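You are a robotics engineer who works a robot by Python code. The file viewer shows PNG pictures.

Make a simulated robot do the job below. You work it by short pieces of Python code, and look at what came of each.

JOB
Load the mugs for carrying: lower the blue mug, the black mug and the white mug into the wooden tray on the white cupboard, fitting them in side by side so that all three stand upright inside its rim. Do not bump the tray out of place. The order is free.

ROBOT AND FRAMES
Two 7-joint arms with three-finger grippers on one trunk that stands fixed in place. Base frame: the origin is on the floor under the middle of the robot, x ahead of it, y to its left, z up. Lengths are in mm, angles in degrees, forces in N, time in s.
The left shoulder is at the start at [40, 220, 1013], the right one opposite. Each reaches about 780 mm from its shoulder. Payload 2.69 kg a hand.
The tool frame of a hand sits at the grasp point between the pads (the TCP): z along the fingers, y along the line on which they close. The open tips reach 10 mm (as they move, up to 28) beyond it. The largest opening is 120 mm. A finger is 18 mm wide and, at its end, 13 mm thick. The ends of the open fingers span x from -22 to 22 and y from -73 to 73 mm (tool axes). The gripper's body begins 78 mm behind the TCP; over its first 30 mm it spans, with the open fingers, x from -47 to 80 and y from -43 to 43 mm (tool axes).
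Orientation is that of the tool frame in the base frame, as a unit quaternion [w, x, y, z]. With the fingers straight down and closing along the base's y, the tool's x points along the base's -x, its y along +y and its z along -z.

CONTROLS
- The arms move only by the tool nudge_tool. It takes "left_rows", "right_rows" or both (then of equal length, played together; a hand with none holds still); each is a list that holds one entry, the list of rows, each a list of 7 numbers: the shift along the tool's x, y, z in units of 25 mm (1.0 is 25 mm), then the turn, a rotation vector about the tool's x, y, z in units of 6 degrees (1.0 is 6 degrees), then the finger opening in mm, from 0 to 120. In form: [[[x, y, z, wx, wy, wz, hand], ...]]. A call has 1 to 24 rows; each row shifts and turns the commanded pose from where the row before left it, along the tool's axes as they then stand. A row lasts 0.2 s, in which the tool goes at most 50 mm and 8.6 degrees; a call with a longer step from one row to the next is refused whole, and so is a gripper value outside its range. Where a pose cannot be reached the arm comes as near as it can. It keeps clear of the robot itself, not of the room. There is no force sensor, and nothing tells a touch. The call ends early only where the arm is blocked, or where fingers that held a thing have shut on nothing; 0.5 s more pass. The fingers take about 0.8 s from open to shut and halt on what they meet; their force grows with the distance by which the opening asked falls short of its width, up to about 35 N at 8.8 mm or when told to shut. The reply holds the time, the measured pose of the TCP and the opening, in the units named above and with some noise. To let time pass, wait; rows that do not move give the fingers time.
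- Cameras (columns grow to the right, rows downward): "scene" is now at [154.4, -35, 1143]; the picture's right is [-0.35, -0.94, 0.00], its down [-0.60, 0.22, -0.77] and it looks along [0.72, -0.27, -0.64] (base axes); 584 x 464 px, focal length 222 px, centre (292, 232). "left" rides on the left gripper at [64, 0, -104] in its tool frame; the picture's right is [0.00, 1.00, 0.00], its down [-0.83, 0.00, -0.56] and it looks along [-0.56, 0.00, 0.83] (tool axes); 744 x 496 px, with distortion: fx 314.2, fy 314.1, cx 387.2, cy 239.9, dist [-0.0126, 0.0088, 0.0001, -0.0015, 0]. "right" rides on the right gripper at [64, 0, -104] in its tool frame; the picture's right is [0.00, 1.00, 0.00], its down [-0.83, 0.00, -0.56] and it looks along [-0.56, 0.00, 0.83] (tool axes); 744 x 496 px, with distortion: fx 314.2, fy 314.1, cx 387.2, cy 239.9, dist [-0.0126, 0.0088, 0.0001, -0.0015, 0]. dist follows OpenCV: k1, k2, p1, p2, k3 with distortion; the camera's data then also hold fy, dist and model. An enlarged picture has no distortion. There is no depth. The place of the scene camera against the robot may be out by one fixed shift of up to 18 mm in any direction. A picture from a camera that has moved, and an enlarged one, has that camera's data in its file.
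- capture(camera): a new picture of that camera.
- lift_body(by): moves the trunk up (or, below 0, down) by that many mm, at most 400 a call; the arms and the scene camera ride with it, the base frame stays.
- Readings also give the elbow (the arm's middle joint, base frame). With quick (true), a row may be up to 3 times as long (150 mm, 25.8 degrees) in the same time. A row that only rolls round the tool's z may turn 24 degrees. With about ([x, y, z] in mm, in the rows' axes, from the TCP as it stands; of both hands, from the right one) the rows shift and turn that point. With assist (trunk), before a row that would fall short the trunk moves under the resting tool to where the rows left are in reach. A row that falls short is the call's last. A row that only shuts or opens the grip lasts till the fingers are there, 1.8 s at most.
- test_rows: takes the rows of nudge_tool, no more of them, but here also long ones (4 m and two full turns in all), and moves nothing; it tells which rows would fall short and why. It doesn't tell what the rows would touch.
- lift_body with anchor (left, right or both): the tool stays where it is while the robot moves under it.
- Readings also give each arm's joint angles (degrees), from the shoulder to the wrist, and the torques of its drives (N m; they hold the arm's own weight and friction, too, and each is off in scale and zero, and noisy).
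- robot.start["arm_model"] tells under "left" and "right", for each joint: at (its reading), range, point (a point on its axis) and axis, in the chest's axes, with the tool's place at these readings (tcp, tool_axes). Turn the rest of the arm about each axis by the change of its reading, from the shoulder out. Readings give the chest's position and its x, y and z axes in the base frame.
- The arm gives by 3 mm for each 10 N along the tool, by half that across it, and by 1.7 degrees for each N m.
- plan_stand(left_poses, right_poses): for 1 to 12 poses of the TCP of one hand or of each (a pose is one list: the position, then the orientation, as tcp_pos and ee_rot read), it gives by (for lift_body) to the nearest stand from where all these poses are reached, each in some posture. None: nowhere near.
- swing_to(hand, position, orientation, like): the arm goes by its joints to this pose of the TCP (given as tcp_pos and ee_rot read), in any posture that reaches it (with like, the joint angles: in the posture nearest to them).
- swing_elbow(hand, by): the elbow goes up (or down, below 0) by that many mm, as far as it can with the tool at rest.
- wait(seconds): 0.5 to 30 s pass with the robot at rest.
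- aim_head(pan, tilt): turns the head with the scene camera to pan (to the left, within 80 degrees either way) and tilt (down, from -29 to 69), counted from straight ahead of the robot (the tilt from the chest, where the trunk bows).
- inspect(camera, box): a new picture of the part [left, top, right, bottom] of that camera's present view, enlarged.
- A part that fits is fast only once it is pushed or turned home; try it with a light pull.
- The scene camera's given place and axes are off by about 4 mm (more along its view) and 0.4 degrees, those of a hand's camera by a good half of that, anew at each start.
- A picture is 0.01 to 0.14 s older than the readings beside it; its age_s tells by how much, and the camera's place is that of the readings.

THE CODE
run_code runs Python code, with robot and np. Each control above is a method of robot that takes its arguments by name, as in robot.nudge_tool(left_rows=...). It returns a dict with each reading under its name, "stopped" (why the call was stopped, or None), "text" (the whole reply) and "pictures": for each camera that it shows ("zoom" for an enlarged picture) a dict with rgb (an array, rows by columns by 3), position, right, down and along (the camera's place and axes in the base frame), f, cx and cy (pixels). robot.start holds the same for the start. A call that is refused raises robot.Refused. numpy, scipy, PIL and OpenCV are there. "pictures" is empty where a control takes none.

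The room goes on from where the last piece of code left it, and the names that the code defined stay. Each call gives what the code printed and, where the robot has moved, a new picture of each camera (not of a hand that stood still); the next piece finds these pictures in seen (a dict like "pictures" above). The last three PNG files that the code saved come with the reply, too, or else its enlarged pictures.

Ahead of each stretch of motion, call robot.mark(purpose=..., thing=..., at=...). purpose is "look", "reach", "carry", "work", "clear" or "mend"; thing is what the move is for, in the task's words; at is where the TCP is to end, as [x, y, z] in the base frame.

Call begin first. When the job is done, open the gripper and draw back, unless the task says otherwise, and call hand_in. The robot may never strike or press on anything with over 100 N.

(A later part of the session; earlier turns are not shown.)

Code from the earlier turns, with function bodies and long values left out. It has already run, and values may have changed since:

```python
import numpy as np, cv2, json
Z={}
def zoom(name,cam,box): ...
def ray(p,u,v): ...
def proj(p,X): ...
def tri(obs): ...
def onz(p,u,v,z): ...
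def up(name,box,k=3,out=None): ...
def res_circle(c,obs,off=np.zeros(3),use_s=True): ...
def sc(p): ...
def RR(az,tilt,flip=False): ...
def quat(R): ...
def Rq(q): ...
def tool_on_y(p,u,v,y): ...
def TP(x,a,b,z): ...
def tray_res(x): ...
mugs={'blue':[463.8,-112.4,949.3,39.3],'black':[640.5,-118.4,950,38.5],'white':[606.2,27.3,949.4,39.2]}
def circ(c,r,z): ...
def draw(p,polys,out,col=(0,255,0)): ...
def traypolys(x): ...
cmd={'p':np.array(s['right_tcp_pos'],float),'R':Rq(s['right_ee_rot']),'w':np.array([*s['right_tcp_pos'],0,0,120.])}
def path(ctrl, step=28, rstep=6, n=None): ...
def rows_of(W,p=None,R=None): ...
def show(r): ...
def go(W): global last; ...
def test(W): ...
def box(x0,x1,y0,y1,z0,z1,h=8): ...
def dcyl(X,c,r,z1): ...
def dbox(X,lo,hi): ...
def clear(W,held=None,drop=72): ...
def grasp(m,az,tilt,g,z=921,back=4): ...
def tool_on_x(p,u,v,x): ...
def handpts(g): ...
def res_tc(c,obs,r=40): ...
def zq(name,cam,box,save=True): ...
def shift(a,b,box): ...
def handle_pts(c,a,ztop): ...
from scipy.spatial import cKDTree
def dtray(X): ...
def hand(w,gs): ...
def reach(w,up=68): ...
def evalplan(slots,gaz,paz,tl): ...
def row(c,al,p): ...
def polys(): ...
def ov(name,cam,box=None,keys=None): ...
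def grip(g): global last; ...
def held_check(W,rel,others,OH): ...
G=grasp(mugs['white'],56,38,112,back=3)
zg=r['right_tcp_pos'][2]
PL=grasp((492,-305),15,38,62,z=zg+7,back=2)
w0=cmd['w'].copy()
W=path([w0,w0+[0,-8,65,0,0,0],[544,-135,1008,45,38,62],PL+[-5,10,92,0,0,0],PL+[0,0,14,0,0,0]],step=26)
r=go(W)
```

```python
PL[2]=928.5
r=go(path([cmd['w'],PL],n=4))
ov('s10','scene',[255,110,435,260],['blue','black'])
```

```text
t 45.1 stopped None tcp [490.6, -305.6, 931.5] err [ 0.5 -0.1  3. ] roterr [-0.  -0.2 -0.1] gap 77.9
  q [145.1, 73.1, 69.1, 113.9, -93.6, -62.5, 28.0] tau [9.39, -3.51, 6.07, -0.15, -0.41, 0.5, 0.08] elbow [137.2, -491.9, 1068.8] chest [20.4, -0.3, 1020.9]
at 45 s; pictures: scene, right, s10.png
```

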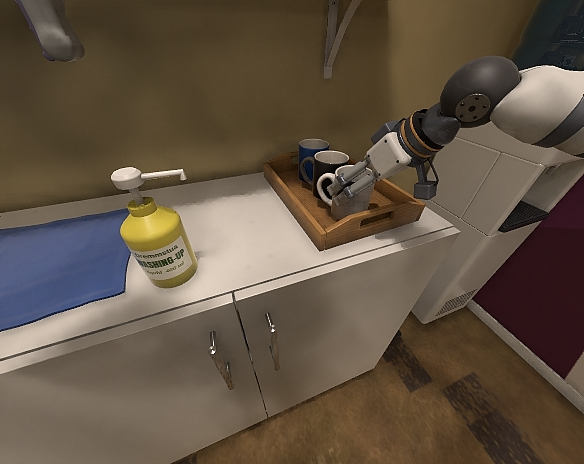

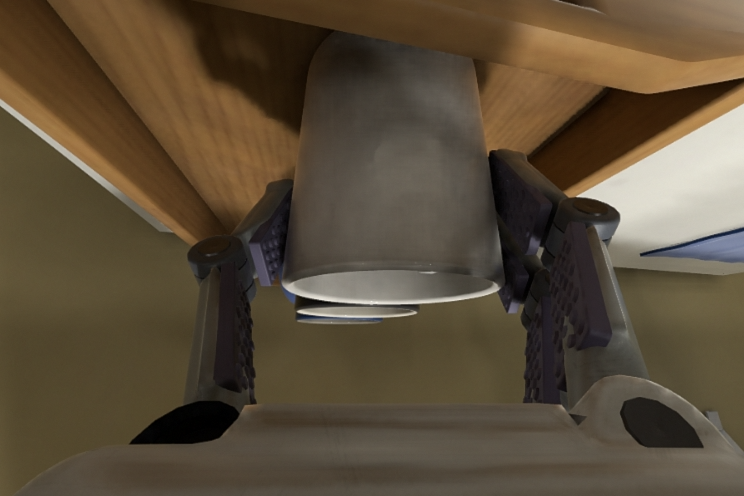

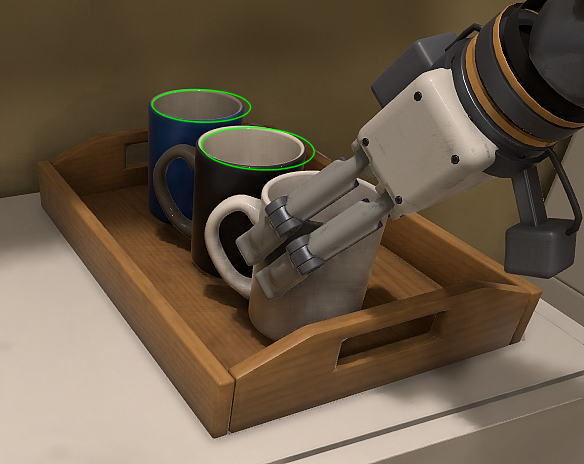

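```python
mugs['white']=[492.5,-305,955,40]
w1=cmd['w']+[0,0,2,0,0,0];w1[5]=112
E=np.array([425,-305,1075,10,20,112.])
Wf=path([w1,w1+[-14,-4,80,0,0,0],E],step=26)
clear(Wf)
t=robot.test_rows(right_rows=[rows_of(Wf)])['text'];print(t)
if t.startswith('every row'):
    robot.mark(purpose='clear',thing='white mug',at=E[:3].tolist())
    go([w1,w1])
    assert last['right_finger_gap']>104
    r=go(Wf)
    zq('s12','scene',[240,120,440,280]);zq('l12','left',[20,140,420,370])
    print('tray shift px',shift(Z['s2'],Z['s12'],(200,300,330,400)),shift(Z['s2'],Z['s12'],(470,225,560,310)))
```

```text
{'blue': 132, 'black': 47, 'white': 16, 'bottle': 224, 'tray': 23}
every row is in reach
t 46.1 stopped None tcp [490.6, -307.1, 930.1] err [ 0.5 -1.6 -0.4] roterr [-0.  -0.2 -0.1] gap 112.3
  q [145.1, 73.0, 69.1, 113.8, -93.6, -62.4, 27.9] tau [10.1, -3.23, 6.91, -0.81, -0.53, 0.86, 0.14] elbow [137.2, -491.9, 1068.8] chest [20.6, -0.4, 1020.7]
t 48.3 stopped None tcp [424.3, -305.3, 1076.2] err [-0.7 -0.3  1.2] roterr [-0.  -0.4  0.2] gap 112.3
  q [158.4, 58.4, 81.7, 94.7, -71.8, -101.5, 28.2] tau [9.68, -4.46, 5.1, -2.04, -0.43, 0.45, 0.13] elbow [160.0, -454.5, 1141.0] chest [20.6, -0.3, 1020.6]
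tray shift px [-0.91  0.06] [ 0.28 -0.16]
at 48 s; pictures: scene, right, s12.png, l12.png
```

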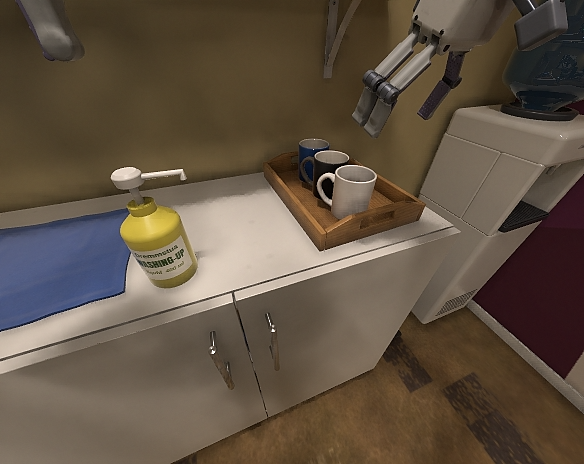

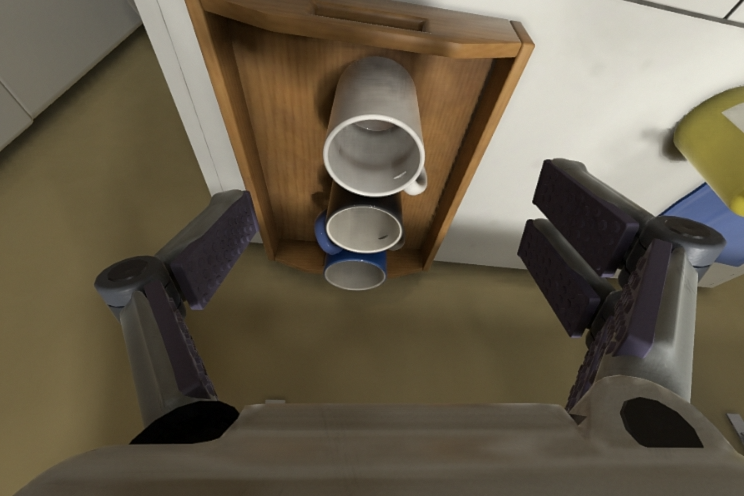

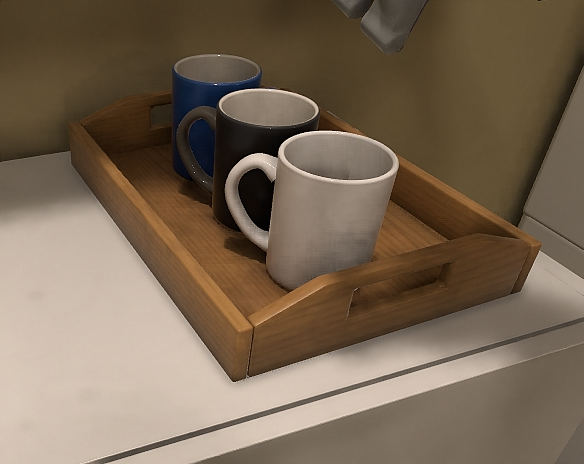

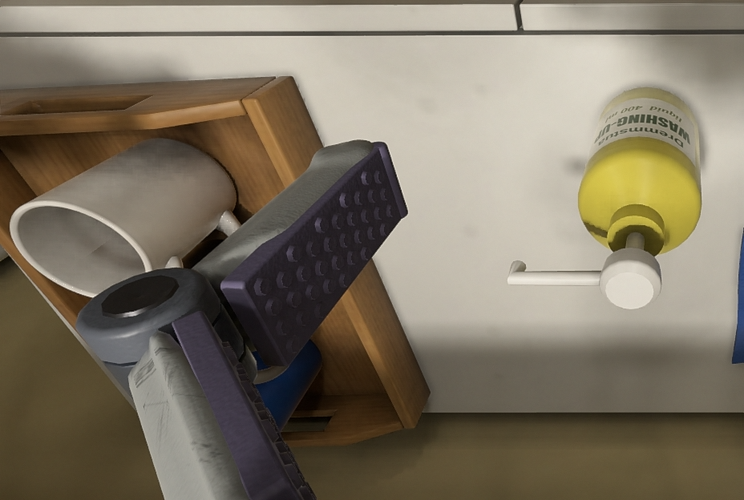

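```python
robot.wait(seconds=2)
zq('s13','scene',[240,120,440,280])
for n,b in (('blue',(165,48,262,90)),('black',(212,88,322,130)),('white',(275,128,402,230))): print(n,shift(Z['s12'],Z['s13'],b))
```

```text
blue [-0.05  0.02]
black [-0.08  0.  ]
white [-0.08 -0.02]
at 50 s; pictures: scene, s13.png
```

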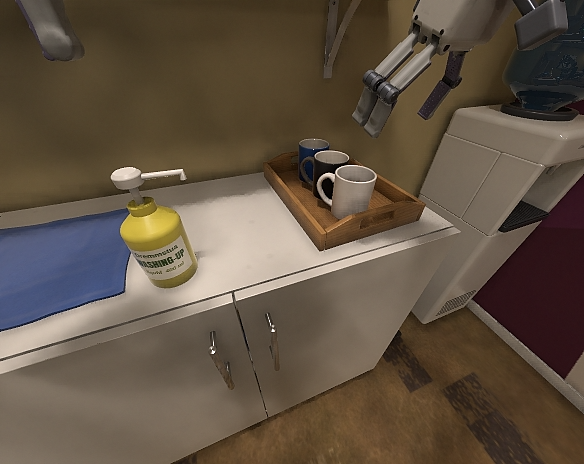

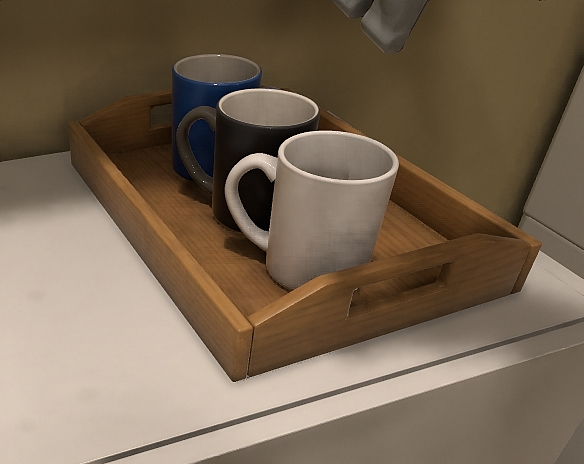

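Request:
hand_in()

```text
Handed in.
```

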